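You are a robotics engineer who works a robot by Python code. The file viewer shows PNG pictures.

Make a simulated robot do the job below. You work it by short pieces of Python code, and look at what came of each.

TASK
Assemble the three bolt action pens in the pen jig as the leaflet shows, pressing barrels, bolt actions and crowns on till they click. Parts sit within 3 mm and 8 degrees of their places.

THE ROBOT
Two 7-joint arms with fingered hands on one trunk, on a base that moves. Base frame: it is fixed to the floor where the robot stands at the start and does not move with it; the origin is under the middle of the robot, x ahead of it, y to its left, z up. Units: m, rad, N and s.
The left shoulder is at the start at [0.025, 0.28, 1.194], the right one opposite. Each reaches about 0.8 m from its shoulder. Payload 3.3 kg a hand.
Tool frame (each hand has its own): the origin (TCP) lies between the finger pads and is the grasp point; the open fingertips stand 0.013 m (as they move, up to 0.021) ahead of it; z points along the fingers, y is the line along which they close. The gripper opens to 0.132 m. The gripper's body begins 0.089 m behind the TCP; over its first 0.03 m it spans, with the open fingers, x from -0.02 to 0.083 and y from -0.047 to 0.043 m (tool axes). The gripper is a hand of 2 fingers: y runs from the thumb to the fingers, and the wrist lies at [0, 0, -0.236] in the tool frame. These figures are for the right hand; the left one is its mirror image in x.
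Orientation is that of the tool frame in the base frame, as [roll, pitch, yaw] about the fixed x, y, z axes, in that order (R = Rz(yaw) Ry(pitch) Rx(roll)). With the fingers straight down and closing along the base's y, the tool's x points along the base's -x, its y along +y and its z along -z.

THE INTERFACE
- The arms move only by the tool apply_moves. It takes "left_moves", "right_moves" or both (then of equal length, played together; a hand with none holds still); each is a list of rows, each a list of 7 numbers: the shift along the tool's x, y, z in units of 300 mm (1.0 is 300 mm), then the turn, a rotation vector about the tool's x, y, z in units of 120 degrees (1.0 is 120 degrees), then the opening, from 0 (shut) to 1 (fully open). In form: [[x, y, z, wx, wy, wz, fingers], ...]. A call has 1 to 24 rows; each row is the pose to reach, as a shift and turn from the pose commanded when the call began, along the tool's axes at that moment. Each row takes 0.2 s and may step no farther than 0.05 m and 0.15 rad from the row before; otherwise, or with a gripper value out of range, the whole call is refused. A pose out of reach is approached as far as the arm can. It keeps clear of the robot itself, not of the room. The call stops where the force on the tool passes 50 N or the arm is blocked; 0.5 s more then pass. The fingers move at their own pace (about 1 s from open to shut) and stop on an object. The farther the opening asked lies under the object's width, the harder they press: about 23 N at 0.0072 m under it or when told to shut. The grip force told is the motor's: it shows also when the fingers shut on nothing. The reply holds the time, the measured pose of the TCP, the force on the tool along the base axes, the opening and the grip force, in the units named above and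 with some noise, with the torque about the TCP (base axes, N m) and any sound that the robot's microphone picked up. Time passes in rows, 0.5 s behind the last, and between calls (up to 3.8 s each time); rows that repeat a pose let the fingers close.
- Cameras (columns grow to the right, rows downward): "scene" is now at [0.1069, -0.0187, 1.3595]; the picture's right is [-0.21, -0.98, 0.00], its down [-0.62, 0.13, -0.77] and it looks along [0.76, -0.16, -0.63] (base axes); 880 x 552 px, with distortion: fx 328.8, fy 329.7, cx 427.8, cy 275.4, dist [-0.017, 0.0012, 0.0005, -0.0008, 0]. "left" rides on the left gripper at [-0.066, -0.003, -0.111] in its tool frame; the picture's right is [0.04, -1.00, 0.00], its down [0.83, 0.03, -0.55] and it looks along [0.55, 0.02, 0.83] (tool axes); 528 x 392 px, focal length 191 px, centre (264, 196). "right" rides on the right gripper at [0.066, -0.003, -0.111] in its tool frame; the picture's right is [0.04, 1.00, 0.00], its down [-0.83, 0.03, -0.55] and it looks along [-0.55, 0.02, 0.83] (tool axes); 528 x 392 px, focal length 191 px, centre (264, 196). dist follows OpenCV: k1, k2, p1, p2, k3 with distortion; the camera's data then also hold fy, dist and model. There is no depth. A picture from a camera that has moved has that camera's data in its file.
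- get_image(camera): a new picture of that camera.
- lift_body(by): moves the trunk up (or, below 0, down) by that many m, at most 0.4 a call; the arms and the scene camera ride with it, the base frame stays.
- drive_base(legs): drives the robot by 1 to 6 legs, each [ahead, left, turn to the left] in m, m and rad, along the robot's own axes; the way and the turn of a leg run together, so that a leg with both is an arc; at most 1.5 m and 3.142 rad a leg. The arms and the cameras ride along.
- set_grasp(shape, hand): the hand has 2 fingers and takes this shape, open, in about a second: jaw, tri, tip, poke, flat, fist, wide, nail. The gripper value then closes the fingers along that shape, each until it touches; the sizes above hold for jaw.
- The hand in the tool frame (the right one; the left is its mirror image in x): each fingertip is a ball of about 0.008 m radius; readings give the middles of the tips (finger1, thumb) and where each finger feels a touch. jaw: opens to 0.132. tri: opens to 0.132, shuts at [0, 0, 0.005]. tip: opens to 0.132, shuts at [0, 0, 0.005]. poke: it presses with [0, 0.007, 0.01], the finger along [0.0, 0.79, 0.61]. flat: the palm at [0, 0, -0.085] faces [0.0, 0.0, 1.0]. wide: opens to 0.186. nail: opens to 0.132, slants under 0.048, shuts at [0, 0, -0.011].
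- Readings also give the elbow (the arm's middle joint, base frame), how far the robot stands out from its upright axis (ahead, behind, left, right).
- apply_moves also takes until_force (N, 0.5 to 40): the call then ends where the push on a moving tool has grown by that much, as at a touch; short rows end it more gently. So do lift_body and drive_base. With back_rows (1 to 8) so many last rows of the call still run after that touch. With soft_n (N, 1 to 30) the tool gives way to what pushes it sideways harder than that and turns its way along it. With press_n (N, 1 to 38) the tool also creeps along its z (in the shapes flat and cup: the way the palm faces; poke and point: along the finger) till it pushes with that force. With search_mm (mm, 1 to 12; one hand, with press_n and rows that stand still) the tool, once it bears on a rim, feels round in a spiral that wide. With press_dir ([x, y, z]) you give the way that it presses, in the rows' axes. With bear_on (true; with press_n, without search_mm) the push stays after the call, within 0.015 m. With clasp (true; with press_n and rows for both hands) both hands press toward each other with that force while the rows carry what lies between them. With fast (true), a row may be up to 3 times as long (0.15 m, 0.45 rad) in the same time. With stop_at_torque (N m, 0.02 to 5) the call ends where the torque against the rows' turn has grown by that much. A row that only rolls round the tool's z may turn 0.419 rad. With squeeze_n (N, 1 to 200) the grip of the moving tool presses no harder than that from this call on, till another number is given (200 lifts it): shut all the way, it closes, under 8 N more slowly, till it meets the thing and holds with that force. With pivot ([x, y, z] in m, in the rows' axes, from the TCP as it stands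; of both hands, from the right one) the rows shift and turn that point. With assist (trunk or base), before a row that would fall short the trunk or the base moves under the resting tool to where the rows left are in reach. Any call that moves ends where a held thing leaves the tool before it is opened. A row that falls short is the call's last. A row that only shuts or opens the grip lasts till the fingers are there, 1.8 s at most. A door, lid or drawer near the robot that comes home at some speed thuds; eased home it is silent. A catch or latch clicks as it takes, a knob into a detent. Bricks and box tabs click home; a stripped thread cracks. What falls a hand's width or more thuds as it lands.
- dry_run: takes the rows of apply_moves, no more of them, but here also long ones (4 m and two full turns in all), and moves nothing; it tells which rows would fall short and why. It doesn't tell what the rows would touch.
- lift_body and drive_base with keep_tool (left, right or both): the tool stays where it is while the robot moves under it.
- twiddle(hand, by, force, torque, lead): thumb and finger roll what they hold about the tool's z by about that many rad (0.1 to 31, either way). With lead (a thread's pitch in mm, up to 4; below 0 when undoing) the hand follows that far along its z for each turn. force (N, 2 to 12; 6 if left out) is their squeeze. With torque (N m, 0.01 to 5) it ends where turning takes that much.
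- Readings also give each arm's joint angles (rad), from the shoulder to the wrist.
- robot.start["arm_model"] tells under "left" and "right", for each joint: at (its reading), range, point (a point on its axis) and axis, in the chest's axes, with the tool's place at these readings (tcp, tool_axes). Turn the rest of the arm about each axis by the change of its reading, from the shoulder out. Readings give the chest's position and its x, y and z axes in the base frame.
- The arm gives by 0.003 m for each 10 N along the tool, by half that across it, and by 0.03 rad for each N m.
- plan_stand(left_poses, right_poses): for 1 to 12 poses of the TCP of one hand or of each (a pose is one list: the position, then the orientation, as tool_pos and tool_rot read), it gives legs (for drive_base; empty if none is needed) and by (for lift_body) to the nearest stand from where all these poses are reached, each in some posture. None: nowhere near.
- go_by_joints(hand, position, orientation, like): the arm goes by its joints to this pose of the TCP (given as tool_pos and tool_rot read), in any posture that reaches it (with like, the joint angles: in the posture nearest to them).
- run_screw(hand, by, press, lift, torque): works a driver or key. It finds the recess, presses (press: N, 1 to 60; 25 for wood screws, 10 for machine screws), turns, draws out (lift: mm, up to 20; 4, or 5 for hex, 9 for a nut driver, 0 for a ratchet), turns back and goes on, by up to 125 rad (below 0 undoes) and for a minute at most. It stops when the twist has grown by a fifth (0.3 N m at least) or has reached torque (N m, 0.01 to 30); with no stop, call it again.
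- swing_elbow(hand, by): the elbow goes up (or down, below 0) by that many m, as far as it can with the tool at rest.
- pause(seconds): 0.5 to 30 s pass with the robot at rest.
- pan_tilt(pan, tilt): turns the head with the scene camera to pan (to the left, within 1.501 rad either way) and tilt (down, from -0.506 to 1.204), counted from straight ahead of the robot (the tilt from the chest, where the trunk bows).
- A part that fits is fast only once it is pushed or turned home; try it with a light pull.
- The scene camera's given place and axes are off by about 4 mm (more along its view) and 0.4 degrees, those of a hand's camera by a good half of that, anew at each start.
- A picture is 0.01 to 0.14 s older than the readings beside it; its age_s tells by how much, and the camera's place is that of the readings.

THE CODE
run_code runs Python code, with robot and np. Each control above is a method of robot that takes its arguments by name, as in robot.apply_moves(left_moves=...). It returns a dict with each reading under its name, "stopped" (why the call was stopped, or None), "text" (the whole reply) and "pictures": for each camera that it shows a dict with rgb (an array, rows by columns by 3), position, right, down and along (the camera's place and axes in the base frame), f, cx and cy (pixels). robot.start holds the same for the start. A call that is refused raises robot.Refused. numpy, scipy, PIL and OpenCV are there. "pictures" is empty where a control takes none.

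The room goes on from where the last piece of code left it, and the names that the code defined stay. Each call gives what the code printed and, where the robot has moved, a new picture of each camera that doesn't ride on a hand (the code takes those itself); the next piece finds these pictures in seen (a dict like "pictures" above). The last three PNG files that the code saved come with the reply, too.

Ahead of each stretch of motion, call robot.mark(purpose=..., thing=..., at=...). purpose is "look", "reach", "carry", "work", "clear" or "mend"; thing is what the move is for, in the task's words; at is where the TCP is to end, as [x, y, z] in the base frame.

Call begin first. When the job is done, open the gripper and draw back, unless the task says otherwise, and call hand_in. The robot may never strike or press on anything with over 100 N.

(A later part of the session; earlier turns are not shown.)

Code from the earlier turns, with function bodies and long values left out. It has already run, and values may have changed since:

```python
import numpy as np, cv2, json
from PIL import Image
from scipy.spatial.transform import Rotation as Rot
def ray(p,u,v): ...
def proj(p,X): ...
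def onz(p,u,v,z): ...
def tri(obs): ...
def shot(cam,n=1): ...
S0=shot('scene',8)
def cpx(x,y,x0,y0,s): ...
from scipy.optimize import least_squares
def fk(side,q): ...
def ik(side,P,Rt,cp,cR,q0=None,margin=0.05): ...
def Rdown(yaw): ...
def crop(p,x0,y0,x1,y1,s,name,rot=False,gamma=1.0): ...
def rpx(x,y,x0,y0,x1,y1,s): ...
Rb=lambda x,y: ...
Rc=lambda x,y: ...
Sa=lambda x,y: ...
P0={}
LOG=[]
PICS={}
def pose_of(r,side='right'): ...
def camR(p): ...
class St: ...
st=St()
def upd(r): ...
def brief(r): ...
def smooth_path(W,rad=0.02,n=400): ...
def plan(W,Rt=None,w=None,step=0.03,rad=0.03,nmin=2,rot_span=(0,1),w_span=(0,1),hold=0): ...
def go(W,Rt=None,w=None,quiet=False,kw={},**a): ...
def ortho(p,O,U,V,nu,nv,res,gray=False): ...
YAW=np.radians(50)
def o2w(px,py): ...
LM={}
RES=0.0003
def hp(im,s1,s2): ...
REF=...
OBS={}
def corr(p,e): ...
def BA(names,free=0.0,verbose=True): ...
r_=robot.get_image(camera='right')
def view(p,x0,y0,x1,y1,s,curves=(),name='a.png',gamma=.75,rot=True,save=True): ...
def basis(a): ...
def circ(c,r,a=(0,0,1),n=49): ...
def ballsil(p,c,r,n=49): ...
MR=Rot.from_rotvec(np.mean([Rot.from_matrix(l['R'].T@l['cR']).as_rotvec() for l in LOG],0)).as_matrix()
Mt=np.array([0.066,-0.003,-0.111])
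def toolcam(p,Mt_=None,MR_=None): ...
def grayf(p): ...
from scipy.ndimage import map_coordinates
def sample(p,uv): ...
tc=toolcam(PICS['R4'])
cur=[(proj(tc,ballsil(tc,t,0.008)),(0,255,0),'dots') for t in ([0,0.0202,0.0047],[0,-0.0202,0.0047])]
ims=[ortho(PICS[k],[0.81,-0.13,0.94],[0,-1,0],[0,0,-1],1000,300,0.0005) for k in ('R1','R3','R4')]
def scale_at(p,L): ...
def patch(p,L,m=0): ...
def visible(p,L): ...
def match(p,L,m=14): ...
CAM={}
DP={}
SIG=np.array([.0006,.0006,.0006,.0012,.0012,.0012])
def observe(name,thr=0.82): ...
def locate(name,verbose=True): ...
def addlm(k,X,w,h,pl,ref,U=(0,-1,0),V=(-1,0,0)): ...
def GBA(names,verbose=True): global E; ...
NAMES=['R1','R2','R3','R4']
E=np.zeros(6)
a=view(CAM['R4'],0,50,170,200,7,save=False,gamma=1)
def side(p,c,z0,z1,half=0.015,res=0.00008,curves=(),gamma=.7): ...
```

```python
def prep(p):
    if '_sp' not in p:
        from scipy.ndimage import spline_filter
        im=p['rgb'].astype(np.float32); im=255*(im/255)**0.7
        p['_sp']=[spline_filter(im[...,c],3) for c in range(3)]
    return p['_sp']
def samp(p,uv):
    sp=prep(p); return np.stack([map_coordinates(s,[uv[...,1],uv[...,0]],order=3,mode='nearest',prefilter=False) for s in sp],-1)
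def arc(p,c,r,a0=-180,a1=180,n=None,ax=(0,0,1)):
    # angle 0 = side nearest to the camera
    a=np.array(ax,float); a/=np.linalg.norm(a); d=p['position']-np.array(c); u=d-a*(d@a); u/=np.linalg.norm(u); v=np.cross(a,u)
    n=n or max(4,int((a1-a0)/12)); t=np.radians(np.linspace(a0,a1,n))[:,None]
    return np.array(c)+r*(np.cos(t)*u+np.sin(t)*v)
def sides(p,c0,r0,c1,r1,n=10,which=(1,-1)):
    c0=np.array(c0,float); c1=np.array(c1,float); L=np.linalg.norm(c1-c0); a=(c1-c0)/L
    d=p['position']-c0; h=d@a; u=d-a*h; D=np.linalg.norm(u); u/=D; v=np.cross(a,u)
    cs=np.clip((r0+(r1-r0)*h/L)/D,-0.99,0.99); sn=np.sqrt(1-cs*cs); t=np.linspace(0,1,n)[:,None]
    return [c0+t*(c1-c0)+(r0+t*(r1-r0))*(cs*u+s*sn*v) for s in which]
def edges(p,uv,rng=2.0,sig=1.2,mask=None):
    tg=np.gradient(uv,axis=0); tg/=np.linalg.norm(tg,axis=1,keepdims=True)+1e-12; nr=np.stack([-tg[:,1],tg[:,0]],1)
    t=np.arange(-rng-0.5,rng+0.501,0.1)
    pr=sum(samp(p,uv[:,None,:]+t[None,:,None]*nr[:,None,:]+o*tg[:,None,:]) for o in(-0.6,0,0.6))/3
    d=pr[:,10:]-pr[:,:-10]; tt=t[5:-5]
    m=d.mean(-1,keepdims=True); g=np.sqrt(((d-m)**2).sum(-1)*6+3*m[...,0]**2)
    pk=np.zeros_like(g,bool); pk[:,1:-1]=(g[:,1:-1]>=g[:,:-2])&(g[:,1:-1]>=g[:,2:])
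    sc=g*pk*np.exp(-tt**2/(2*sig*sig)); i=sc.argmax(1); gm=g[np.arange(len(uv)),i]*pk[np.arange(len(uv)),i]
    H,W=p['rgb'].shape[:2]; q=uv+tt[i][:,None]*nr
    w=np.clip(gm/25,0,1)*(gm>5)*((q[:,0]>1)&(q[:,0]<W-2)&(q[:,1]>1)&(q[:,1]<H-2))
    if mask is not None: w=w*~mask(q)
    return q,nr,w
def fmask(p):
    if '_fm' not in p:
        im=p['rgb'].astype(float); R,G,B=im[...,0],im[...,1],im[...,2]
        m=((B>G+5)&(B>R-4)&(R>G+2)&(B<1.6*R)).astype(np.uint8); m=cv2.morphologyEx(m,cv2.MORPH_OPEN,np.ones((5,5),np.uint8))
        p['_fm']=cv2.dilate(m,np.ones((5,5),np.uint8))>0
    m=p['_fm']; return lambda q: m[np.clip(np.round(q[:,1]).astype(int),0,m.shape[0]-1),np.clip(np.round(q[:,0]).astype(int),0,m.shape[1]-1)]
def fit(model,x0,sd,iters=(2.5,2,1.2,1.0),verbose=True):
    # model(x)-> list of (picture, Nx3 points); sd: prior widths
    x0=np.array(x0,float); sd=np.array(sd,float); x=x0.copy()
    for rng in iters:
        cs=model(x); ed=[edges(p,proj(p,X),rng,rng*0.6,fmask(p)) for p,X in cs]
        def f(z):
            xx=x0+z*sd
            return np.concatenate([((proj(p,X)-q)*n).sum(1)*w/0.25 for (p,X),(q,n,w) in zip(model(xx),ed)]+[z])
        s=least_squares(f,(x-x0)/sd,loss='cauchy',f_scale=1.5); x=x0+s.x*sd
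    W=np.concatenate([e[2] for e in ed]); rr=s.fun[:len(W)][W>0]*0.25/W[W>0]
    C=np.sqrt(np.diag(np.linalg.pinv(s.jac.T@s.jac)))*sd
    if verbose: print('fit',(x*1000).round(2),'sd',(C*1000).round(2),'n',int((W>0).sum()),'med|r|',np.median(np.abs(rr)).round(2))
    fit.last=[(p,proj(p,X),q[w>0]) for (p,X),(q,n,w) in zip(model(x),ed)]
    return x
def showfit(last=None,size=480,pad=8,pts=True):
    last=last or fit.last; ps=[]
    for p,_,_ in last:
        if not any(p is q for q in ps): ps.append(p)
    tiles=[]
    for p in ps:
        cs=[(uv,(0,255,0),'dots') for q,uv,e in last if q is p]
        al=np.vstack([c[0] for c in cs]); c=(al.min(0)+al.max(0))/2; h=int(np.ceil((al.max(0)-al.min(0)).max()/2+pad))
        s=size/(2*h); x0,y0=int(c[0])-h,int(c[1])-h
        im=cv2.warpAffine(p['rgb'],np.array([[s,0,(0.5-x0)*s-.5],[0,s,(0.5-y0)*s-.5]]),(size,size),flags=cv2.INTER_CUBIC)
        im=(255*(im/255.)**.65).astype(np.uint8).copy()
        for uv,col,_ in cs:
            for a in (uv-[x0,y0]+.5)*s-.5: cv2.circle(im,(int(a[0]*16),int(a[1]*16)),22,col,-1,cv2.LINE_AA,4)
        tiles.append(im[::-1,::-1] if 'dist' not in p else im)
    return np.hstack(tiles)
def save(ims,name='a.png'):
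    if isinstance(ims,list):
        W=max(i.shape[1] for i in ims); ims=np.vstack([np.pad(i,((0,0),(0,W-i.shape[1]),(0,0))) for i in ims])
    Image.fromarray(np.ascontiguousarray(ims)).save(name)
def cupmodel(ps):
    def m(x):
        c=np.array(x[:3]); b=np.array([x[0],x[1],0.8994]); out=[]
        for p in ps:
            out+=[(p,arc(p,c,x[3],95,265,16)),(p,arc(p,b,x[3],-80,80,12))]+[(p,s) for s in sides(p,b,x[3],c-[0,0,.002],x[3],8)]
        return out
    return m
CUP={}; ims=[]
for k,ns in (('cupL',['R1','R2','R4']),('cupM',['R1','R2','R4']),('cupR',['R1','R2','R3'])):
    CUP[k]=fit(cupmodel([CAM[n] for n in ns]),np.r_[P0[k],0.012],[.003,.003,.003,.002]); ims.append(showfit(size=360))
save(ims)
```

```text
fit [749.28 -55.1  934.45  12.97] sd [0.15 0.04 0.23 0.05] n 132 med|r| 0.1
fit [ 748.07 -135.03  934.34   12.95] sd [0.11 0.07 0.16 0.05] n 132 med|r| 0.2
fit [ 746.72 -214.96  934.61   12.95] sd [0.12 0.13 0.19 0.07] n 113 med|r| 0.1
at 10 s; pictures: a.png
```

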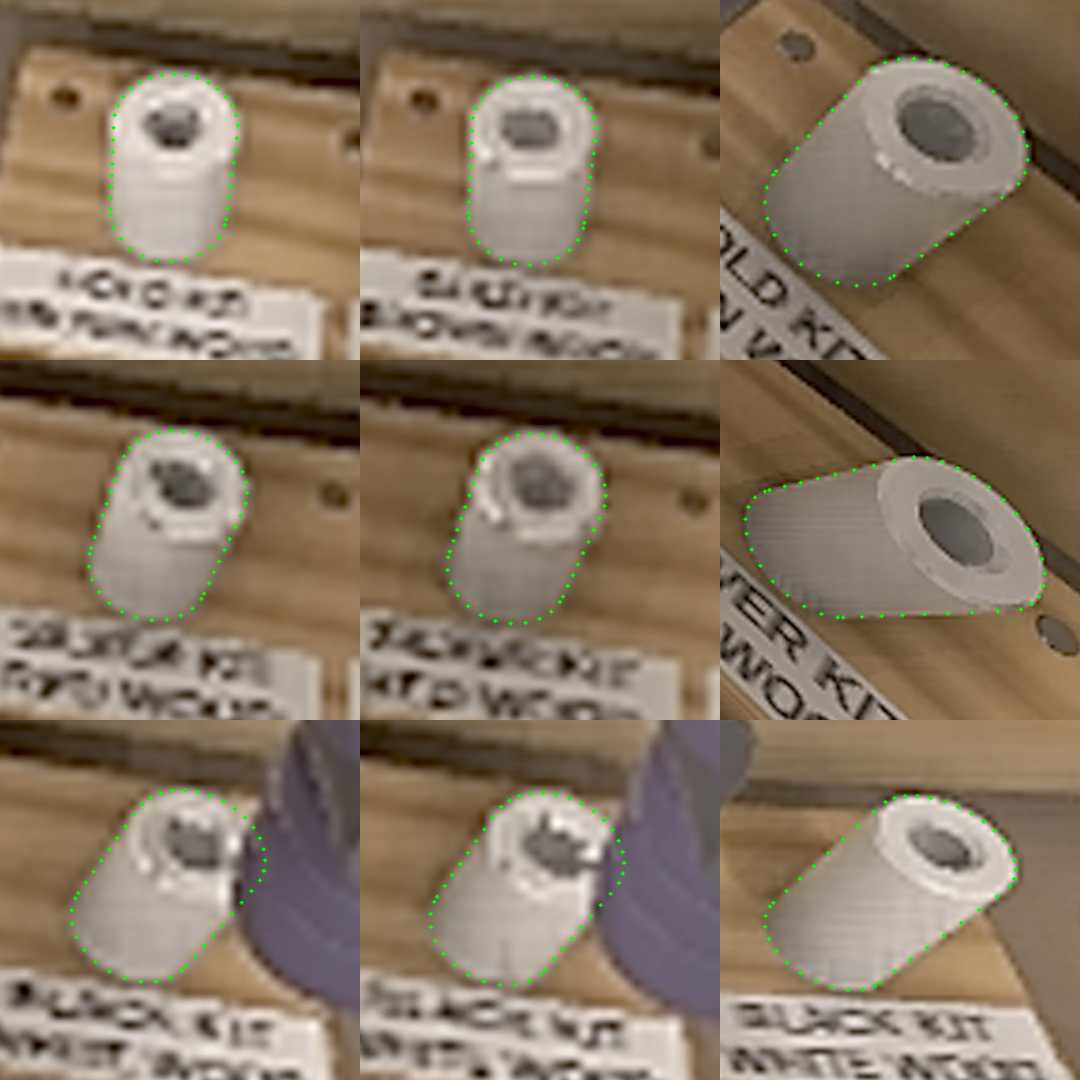

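```python
def top(p,c,half=0.012,size=360,rings=(),gamma=.6):
    res=2*half/size
    im=ortho(p,c,[0,-1,0],[-1,0,0],size,size,res); im=(255*(im/255.)**gamma).astype(np.uint8).copy()
    m=(size-1)/2
    for r in rings:
        for t in np.linspace(0,2*np.pi,33)[:-1]: cv2.circle(im,(int((m+r/res*np.cos(t))*16),int((m+r/res*np.sin(t))*16)),18,(0,255,0),-1,cv2.LINE_AA,4)
    cv2.drawMarker(im,(int(m),int(m)),(0,255,0),0,8)
    return im
save([np.hstack([top(CAM[n],P0[k]+[0.001,0,0.001],rings=(0.004,)) for n in ('R1','R2','R3','R4')]) for k in ('noseS','noseG','noseK')])
```

```text
at 10 s; pictures: a.png
```

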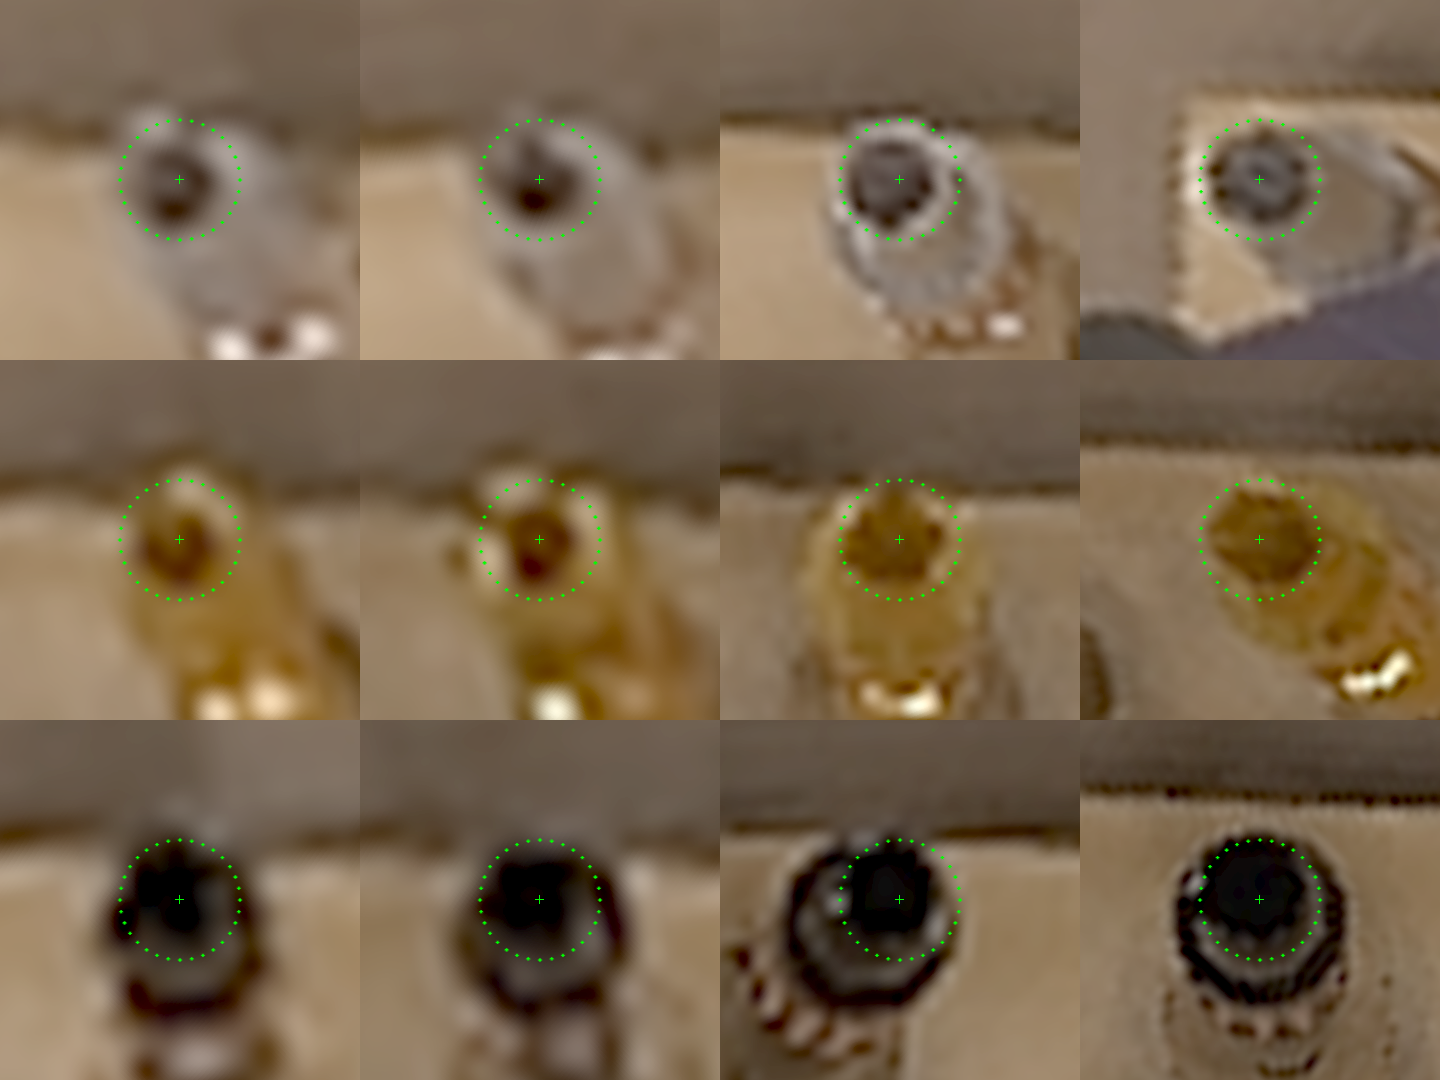

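```python
NOSE={'G':np.array([0.6530,0.0022,0.9473]),'S':np.array([0.6548,0.0483,0.947]),'K':np.array([0.6514,-0.0437,0.947])}
def toolpose(name):
    q=corr(PICS[name],DP[name]); R=camR(q)@MR.T; return q['position']-R@Mt,R
st.n=10
def upd(r,verbose=True):
    st.r=r; st.n+=1; name='R%d'%st.n; st.name=name
    PICS[name]=shot('right',3); st.p=locate(name,verbose=False); st.P,st.R=toolpose(name)
    P,R=pose_of(r)
    LOG.append(dict(name=name,t=r['time_s'],P=P,R=R,cP=PICS[name]['position'],cR=camR(PICS[name]),F=r['right_wrist_force'],w=r['right_width'],tips=r['right_fingertips'],q=r['right_joint angles'],vP=st.P,vR=st.R))
def rep(r,T=None,Rt=None):
    extra=[l for l in r['text'].split('\n') if not l.startswith(('left_','trunk','robot x','stands','chest','head','right_','time_s','right joints'))]
    s='%s t=%.1f lm=%d P=%s'%(st.name,r['time_s'],len(OBS[st.name]),(st.P*1000).round(2))
    if T is not None: s+=' err=%s'%((st.P-T)*1000).round(2)
    if Rt is not None: s+=' rerr=%s'%(Rot.from_matrix(st.R@Rt.T).as_rotvec()*1000).round(1)
    s+='\n   read-vis=%s F=%s w=%.4f g=%s tips=%s'%(((pose_of(r)[0]-st.P)*1000).round(1),r['right_wrist_force'],r['right_width'],r['right_gripper_force'],r['right_fingertips'])
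    print(s); 
    for k in r:
        if k.startswith('right') and k not in ('right_tool_pos','right_tool_rot','right_wrist_force','right_torque','right_width','right_gripper_force','right_shape','right_fingertips','right_joint angles','right_elbow') and 'allow' not in k: print('  ',k,r[k])
    if extra: print('  ',' | '.join(extra))
def go(W,Rt=None,w=None,kw={},hold=1,tail=None,**a):
    rows,w1=plan(W,Rt,w,hold=hold,**a); Rt_=st.R if Rt is None else Rt
    if tail is not None: rows+=[rows[-1][:6]+[tail/0.132]]; w1=tail
    assert len(rows)<=24,len(rows)
    r=robot.apply_moves(right_moves=rows,**kw); st.w=w1; upd(r); rep(r,np.array(W[-1]) if len(W) else None,Rt_)
    return r
def grip(w,**kw):
    r=robot.apply_moves(right_moves=[[0,0,0,0,0,0,w/0.132]],**kw); st.w=w; upd(r); rep(r); return r
st.P,st.R=toolpose('R4'); st.name='R4'; print(st.P,Rot.from_matrix(st.R@Rdown(YAW).T).as_rotvec())
GC=np.array([0,-0.0004,0.0048])   # middle between the finger balls, tool frame
def tcp_for(c,R): return np.array(c)-R@GC
RW=Rdown(YAW)
T=tcp_for([*NOSE['G'][:2],0.9365],RW)
r=go([T+[0,0,0.015],T],RW,step=0.012)
def handview(p=None,name='a.png',s=10,box=(204,140,324,230),curves=()):
    view(p or st.p,*box,s,curves,name,gamma=.65)
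handview()
```

```text
[0.6515 0.0018 0.9753] [ 0.0059 -0.0016 -0.0055]
R11 t=11.5 lm=10 P=[651.66   3.38 941.76] err=[-1.03  0.92  0.46] rerr=[-3.8  3.   3.6]
   read-vis=[-1.7  1.4 -1.1] F=[0.1, 0.2, 0.4] w=0.0246 g=0.1 tips=[[0.0, 0.0198, 0.0046], [0.0002, -0.0206, 0.0048]]
at 12 s; pictures: scene, a.png
```

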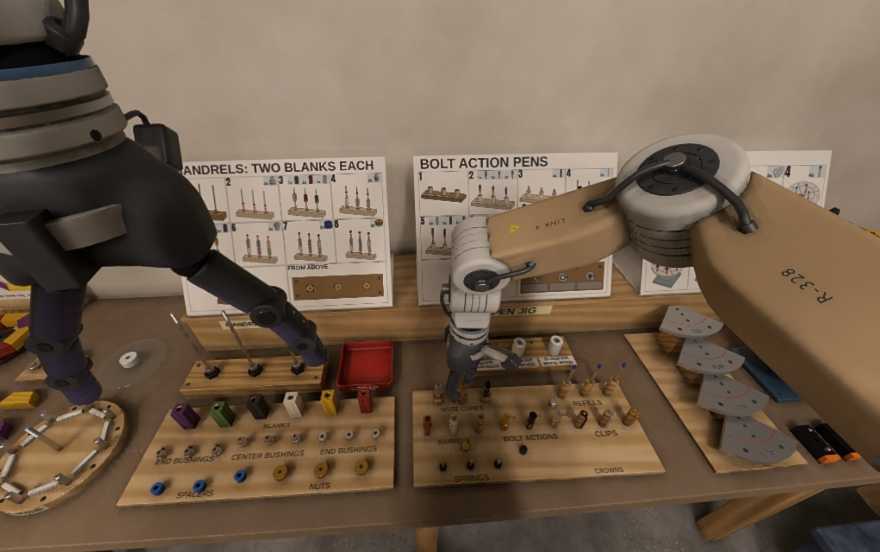

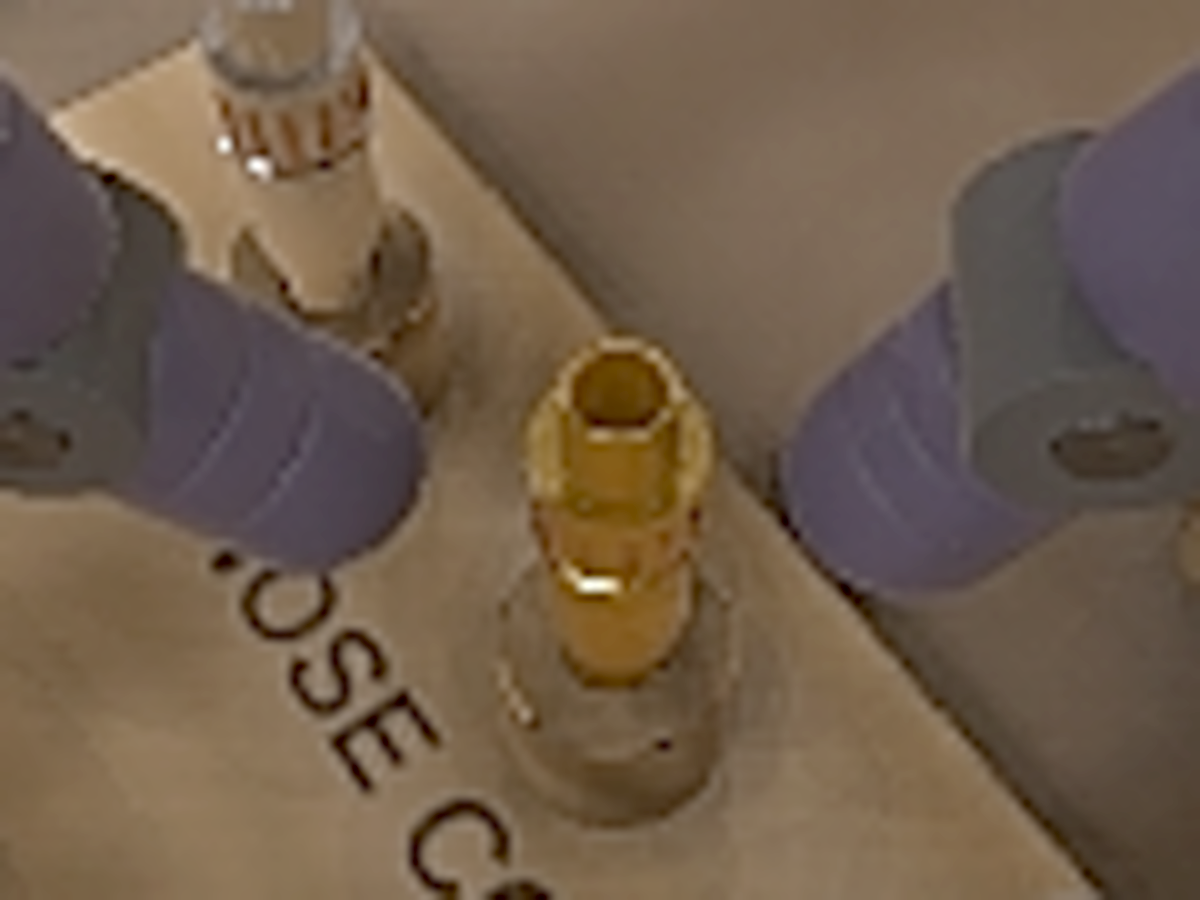

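```python
def ringmodel(ps):
    def m(x): return [(p,arc(p,x[:3],x[3],-180,170,30)) for p in ps]
    return m
x=fit(ringmodel([CAM[n] for n in('R3','R4','R11')]),np.r_[NOSE['G'],0.0032],[.001,.001,.002,.0005],iters=(1.5,1,1)); a=showfit(size=400)
NOSE['G']=x[:3]
p=CAM['R11']
def m(z):
    c=lambda h: np.array([x[0],x[1],h])
    return [(p,arc(p,c(z[0]),z[1],60,140,8)),(p,arc(p,c(z[0]),z[1],-140,-60,8)),(p,arc(p,c(x[2]),z[2],110,250,12))]
z=fit(m,[0.940,0.0062,0.0042],[.002,.001,.001],iters=(1.5,1,1)); b=showfit(size=400)
save([a,b])
```

```text
fit [653.55   2.73 946.15   3.18] sd [0.09 0.1  0.24 0.03] n 90 med|r| 0.18
fit [939.48   6.29   4.05] sd [0.3  0.07 0.06] n 28 med|r| 0.1
at 12 s; pictures: a.png
```

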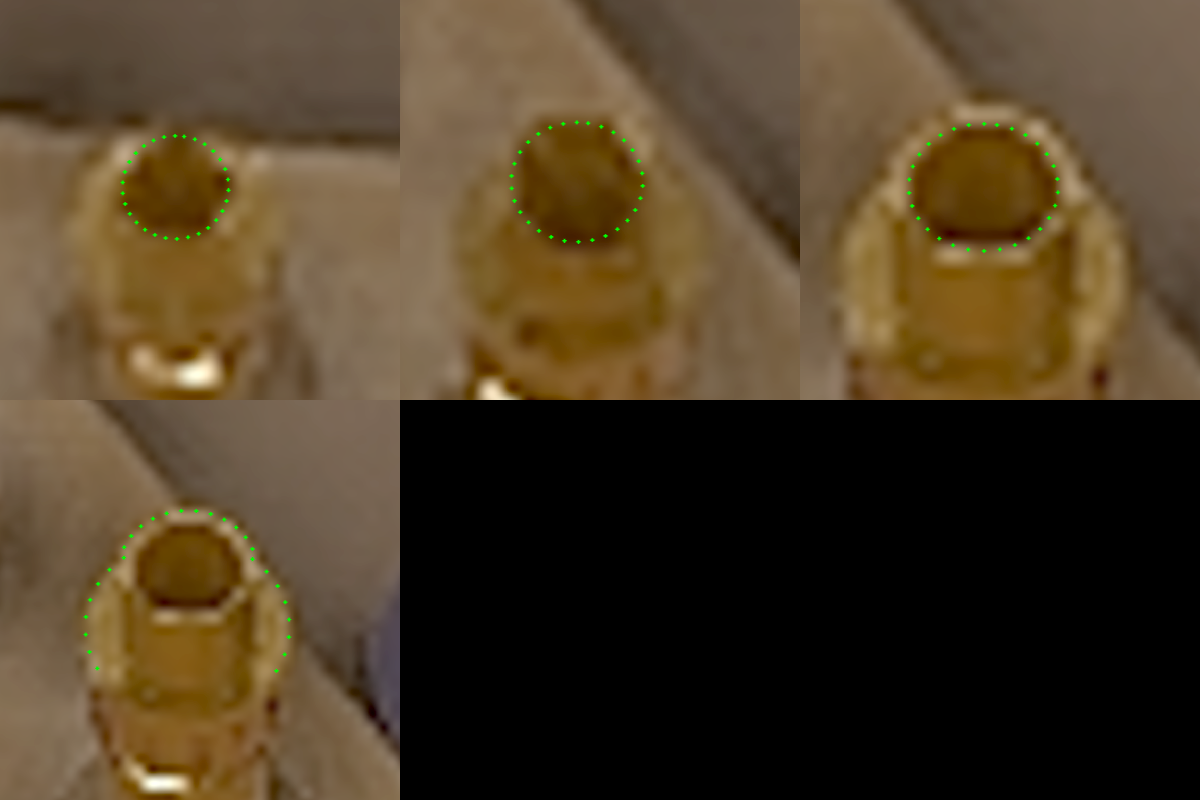

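```python
def close_at(T,sq,w_mid=None,Rt=None):
    Rt=st.R if Rt is None else Rt
    d=list(st.R.T@(np.array(T)-st.P)/0.3)+list(Rot.from_matrix(st.R.T@Rt).as_rotvec()/(2*np.pi/3)); d=[float(v) for v in d]
    wm=st.w if w_mid is None else w_mid
    rows=[d+[wm/0.132],d+[wm/0.132],d+[0.0]]
    r=robot.apply_moves(right_moves=rows,squeeze_n=sq); st.w=0.0; upd(r); rep(r,np.array(T),Rt); return r
T=tcp_for([*NOSE['G'][:2],0.938],st.R)
r=close_at(T,12)
handview()
```

```text
R12 t=13.5 lm=10 P=[654.22   4.44 943.95] err=[0.97 1.43 1.15] rerr=[ 2.6 -7.1 -0.7]
   read-vis=[-0.4  1.3 -1.4] F=[2.4, 2.3, 0.2] w=0.0043 g=0.0 tips=[[0.0, 0.0031, 0.0018], [-0.0008, -0.0063, 0.0016]]
   right_mean force [0.44, 0.46, 0.05]
at 14 s; pictures: scene, a.png
```

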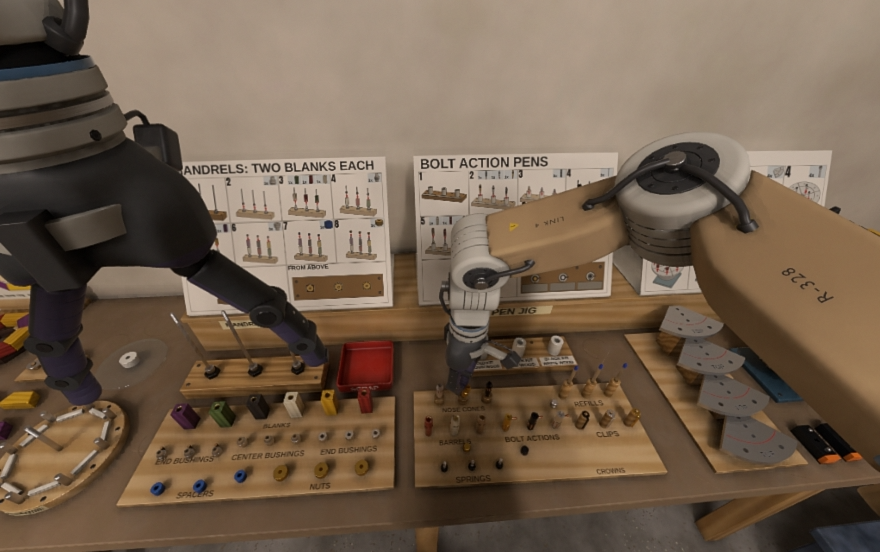

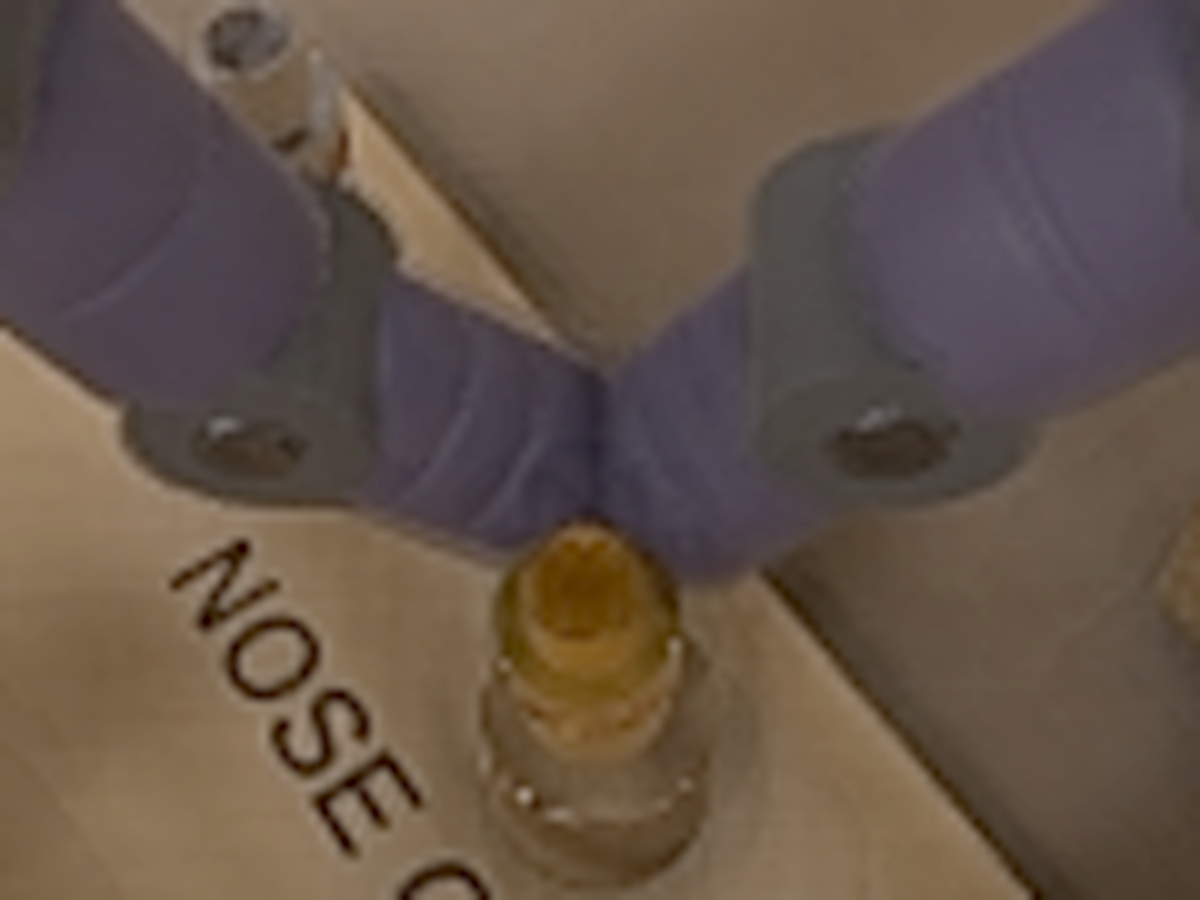

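```python
ReT=Rot.from_rotvec(E[3:]).as_matrix()
def tcam(n,dt=np.zeros(3)):
    q=PICS[n]; prep(q); q=dict(q); q['_fm']=np.zeros((392,528),bool)
    q['position']=Mt+dt; q['right'],q['down'],q['along']=(MR@ReT).T; return q
def ballarc(p,c,r,sgn,a0,a1):
    # angle 0: toward the other finger, positive toward the camera's side (picture bottom when upright)
    d=np.array(c)-p['position']; D=np.linalg.norm(d); d=d/D
    u=np.array([0,-sgn,0.]); u=u-d*(u@d); u/=np.linalg.norm(u); v=np.cross(d,u); v*=np.sign(v[0])
    t=np.radians(np.linspace(a0,a1,22))[:,None]
    return np.array(c)-d*r*r/D+r*np.sqrt(1-r*r/D/D)*(np.cos(t)*u+np.sin(t)*v)
TIPS={'R1':[[0.0007,0.0745,0.0055],[-0.0001,-0.074,0.0045]],'R2':[[0.0007,0.0745,0.0055],[-0.0001,-0.074,0.0045]],'R4':[[0.0,0.0198,0.0046],[0.0002,-0.0206,0.0048]],'R11':[[0.0,0.0198,0.0046],[0.0002,-0.0206,0.0048]]}
ims=[]
for n in TIPS:
    p=tcam(n); row=[]
    for t,sg in zip(TIPS[n],(1,-1)):
        a=(-35,100) if abs(t[1])<0.03 else (-10,140)
        x=fit(lambda x:[(p,ballarc(p,[x[0],x[1],0.005],x[2],sg,*a))],[t[0],t[1],0.008],[.002,.002,.001],iters=(3,2,1,1)); row.append(showfit(size=300))
    ims.append(np.hstack(row))
save([np.hstack(ims[:2]),np.hstack(ims[2:])])
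PICS['S12']=shot('scene',6)
crop(PICS['S12'],420,340,520,430,12,'b.png',gamma=.65)
print(r['text'])
```

```text
fit [-0.12 73.2   8.1 ] sd [0.2  0.17 0.14] n 22 med|r| 0.11
fit [ -0.44 -75.01   8.92] sd [0.2  0.14 0.15] n 22 med|r| 0.1
fit [-0.24 73.33  8.17] sd [0.2  0.16 0.14] n 22 med|r| 0.15
fit [ -0.34 -74.9    8.83] sd [0.22 0.16 0.15] n 21 med|r| 0.19
fit [ 0.27 19.9   8.  ] sd [0.16 0.24 0.2 ] n 22 med|r| 0.17
fit [ -0.12 -21.53   8.2 ] sd [0.14 0.2  0.18] n 22 med|r| 0.08
fit [-0.35 20.41  8.36] sd [0.15 0.25 0.22] n 22 med|r| 0.14
fit [  0.94 -20.94   8.16] sd [0.15 0.22 0.19] n 21 med|r| 0.11
time_s: 13.5
left_tool_pos: [0.4593, 0.2397, 1.2902]
left_tool_rot: [-3.141, -0.001, -3.012]
left_wrist_force: [-0.8, 0.2, 0.4]
left_mean force: [0.04, -0.11, -0.04]
left_torque: [0.0, -0.01, 0.0]
left_width: 0.1319
left_gripper_force: 0.1
left_shape: jaw
left_fingertips: [[0.0005, 0.0738, 0.005], [-0.0007, -0.0751, 0.0042]]
left_joint angles: [2.557, 0.202, -1.609, 1.826, -1.459, 0.969, -1.482]
left_elbow: [0.3538, 0.4302, 1.5576]
right_tool_pos: [0.6538, 0.0057, 0.9426]
right_tool_rot: [3.141, -0.005, -2.264]
right_wrist_force: [2.4, 2.3, 0.2]
right_mean force: [0.44, 0.46, 0.05]
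right_torque: [-0.02, 0.0, -0.02]
right_width: 0.0043
right_gripper_force: 0.0
right_shape: jaw
right_fingertips: [[0.0, 0.0031, 0.0018], [-0.0008, -0.0063, 0.0016]]
right_joint angles: [1.747, 0.124, -2.201, 1.431, -0.99, 0.248, 0.579]
right_elbow: [0.5587, -0.1536, 1.348]
right joints allow a turn about the tool's z of: [2.618, -3.665]
trunk travel left (down, up): [-0.595, 0.166]
robot x, y, heading: [0.2093, 0.1007, 0.127]
stands out: [0.469, 0.294, 0.361, 0.364]
chest position: [0.2186, 0.1002, 1.316]
chest axes: [[0.9915, 0.1301, -0.009], [-0.1301, 0.9915, -0.0003], [0.0089, 0.0015, 1.0]]
head pan, tilt: [-0.211, 0.682]
at 14 s; pictures: a.png, b.png
```

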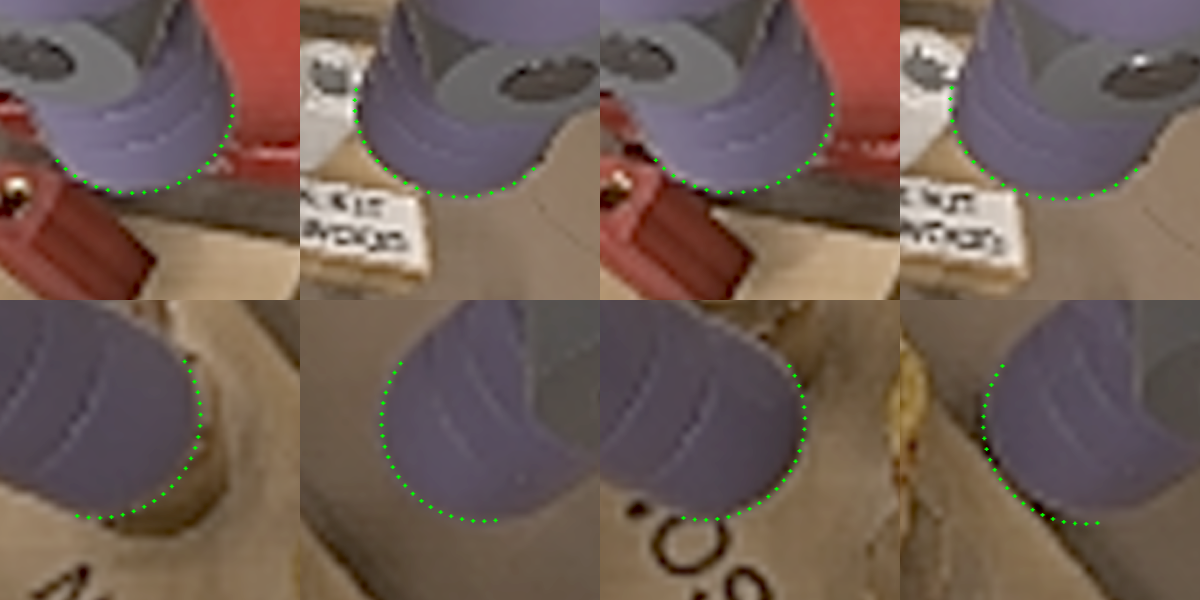

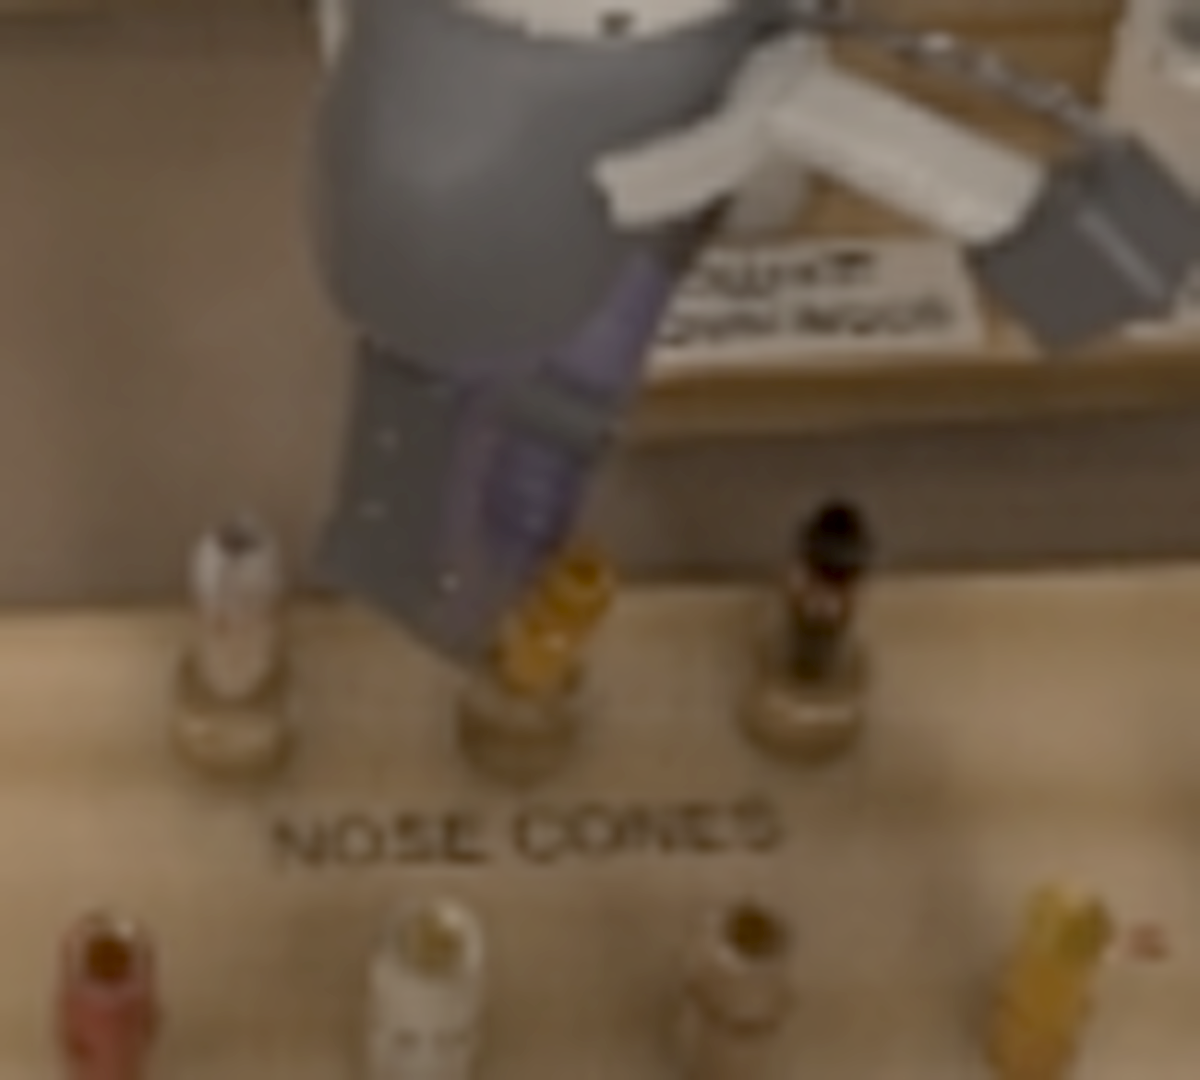

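```python
robot.mark(purpose='mend',thing='gold nose cone',at=[0.653,0.003,0.943])
def rows_of(lst): return [[float(v) for v in (a[0]/0.3,a[1]/0.3,a[2]/0.3,0,0,0,a[3]/0.132)] for a in lst]
r=robot.apply_moves(right_moves=rows_of([(-0.001,0,0,0),(-0.002,0,0,0),(-0.002,0,0,0.006),(-0.002,0,0,0.012),(-0.001,0,0,0.02),(0,0,0,0.02),(0.001,0,0,0.02),(0.001,0,0,0.02)]))
st.w=0.02; upd(r); rep(r,T)
handview()
```

```text
R13 t=16.7 lm=10 P=[653.36   2.65 942.6 ] err=[ 0.11 -0.36 -0.2 ]
   read-vis=[-0.9  0.2 -0.3] F=[0.6, 0.4, 0.0] w=0.0193 g=0.1 tips=[[0.0001, 0.0179, 0.0052], [0.0, -0.0195, 0.0048]]
at 17 s; pictures: scene, a.png
```

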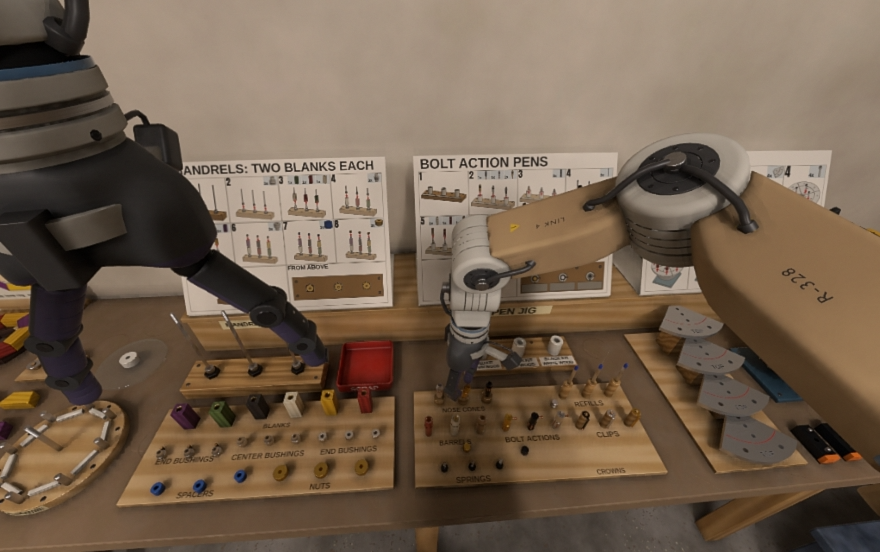

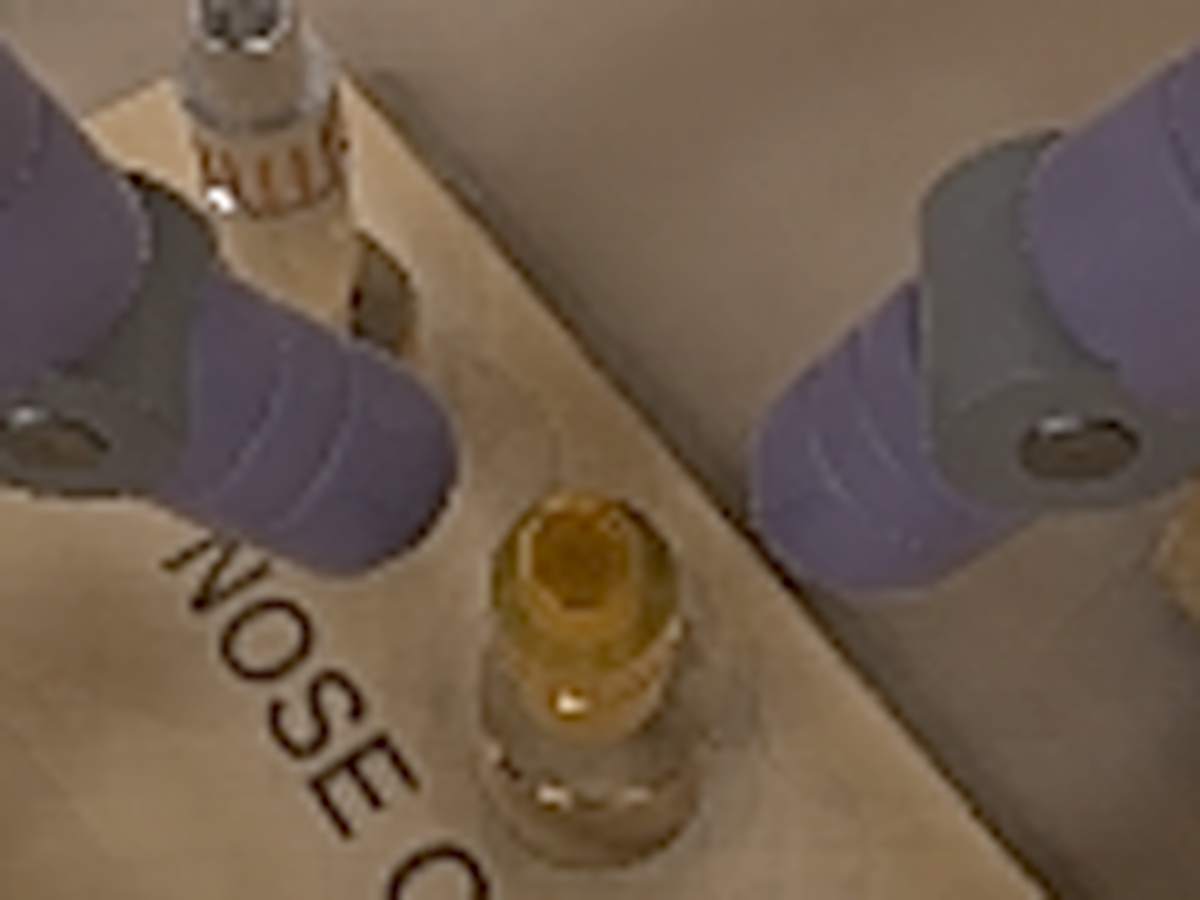

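```python
c=[0.6535,0.0027,0.905]
a=np.hstack([top(CAM[n],c,half=0.025,size=480,rings=(0.01,)) for n in ('R11','R12','R13')])
PICS['S13']=shot('scene',6)
b=np.hstack([side(PICS[n],c,0.88,0.96,half=0.025,res=0.00012) for n in ('S2','S12','S13')])
save([a,b])
x=fit(ringmodel([CAM['R13']]),np.r_[onz(CAM['R13'],*rpx(578,555,204,140,324,230,10),0.9455),0.0032],[.001,.001,.0001,.0001],iters=(1.5,1,1)); print(x[:3]-NOSE['G'])
```

```text
fit [646.33  -5.43 945.5    3.24] sd [0.07 0.08 0.1  0.04] n 30 med|r| 0.18
[-0.0072 -0.0082 -0.0006]
at 17 s; pictures: a.png
```

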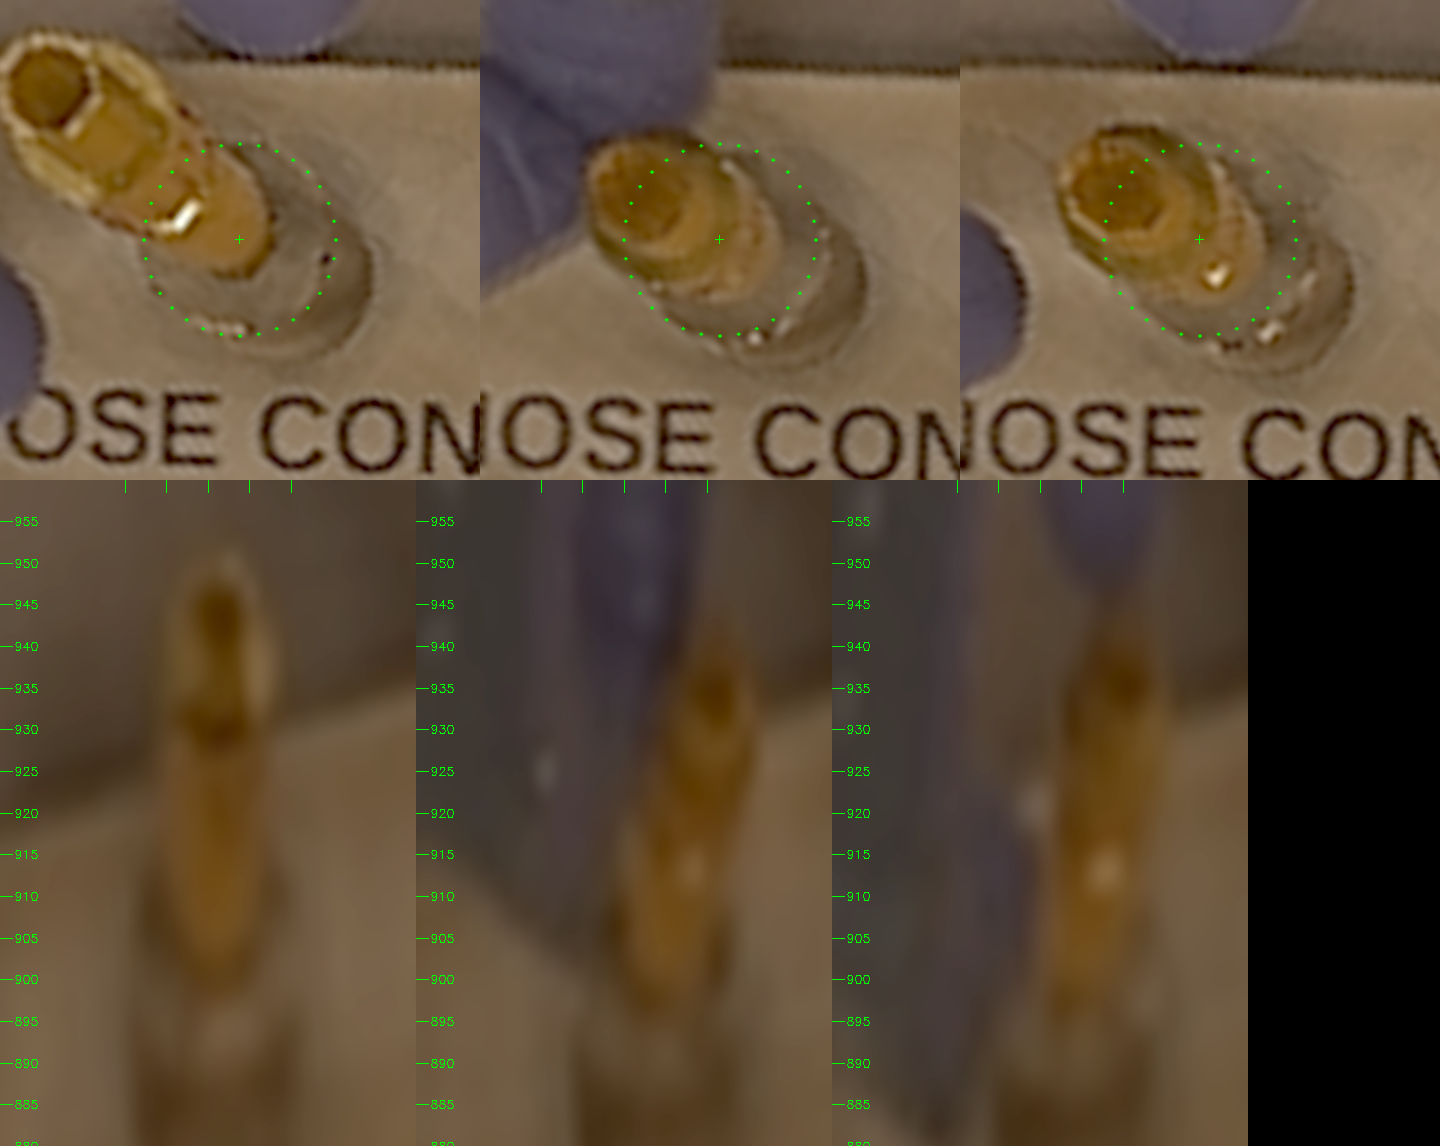

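```python
ES=np.zeros(6)
def locate_s(name,verbose=True,sig=np.array([.004,.004,.005,.008,.008,.008])):
    p=CAM.get(name) or corr(PICS[name],ES)
    for it in range(2):
        o={}
        for k,L in LM.items():
            m=match(p,L,m=16)
            if m is not None and m[1]>0.75: o[k]=m[0]
        X=np.array([LM[k]['X'] for k in o]); uv=np.array(list(o.values()))
        s=least_squares(lambda d:np.r_[((proj(corr(PICS[name],ES+d),X)-uv)/0.08).ravel(),d/sig],np.zeros(6),loss='soft_l1',f_scale=2,x_scale=1e-3)
        p=corr(PICS[name],ES+s.x)
    CAM[name]=p
    if verbose: print(name,len(o),'rms',np.sqrt(np.mean(s.fun[:-6]**2))*0.08,((ES+s.x)*1000).round(2))
    return ES+s.x
ds=[locate_s(n) for n in ('S0','S1','S2','S3','S12','S13')]
ES=np.mean(ds[1:],0)
c=np.array([0.64633,-0.00543,0.9455])
o=CAM['R13']['position']; d=(c-o)/(c-o)[2]
save([np.hstack([top(CAM['S13'],c+d*dz,half=0.012,size=300,rings=(0.0032,)) for dz in (-0.003,0,0.003,0.006)]),
      np.hstack([top(CAM[n],NOSE['G'],half=0.012,size=300,rings=(0.0032,)) for n in ('S0','S1','S2','S3')])])
```

```text
S0 13 rms 0.15094326744696357 [-3.1  -1.42  0.22 -1.68  3.    0.08]
S1 20 rms 0.2067471683270737 [-1.51 -0.73  1.07  0.1   1.    1.71]
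S2 22 rms 0.16418049582595826 [-1.01 -1.13  1.32 -0.26  0.69  1.74]
S3 22 rms 0.1705252759403083 [-0.98 -1.12  1.39 -0.29  0.7   1.71]
S12 19 rms 0.5835472118095887 [-9.58  0.68  6.77 -0.69  8.53 -6.07]
S13 19 rms 0.5798385864536088 [-9.69  0.62  6.83 -0.85  8.74 -6.13]
at 17 s; pictures: a.png
```

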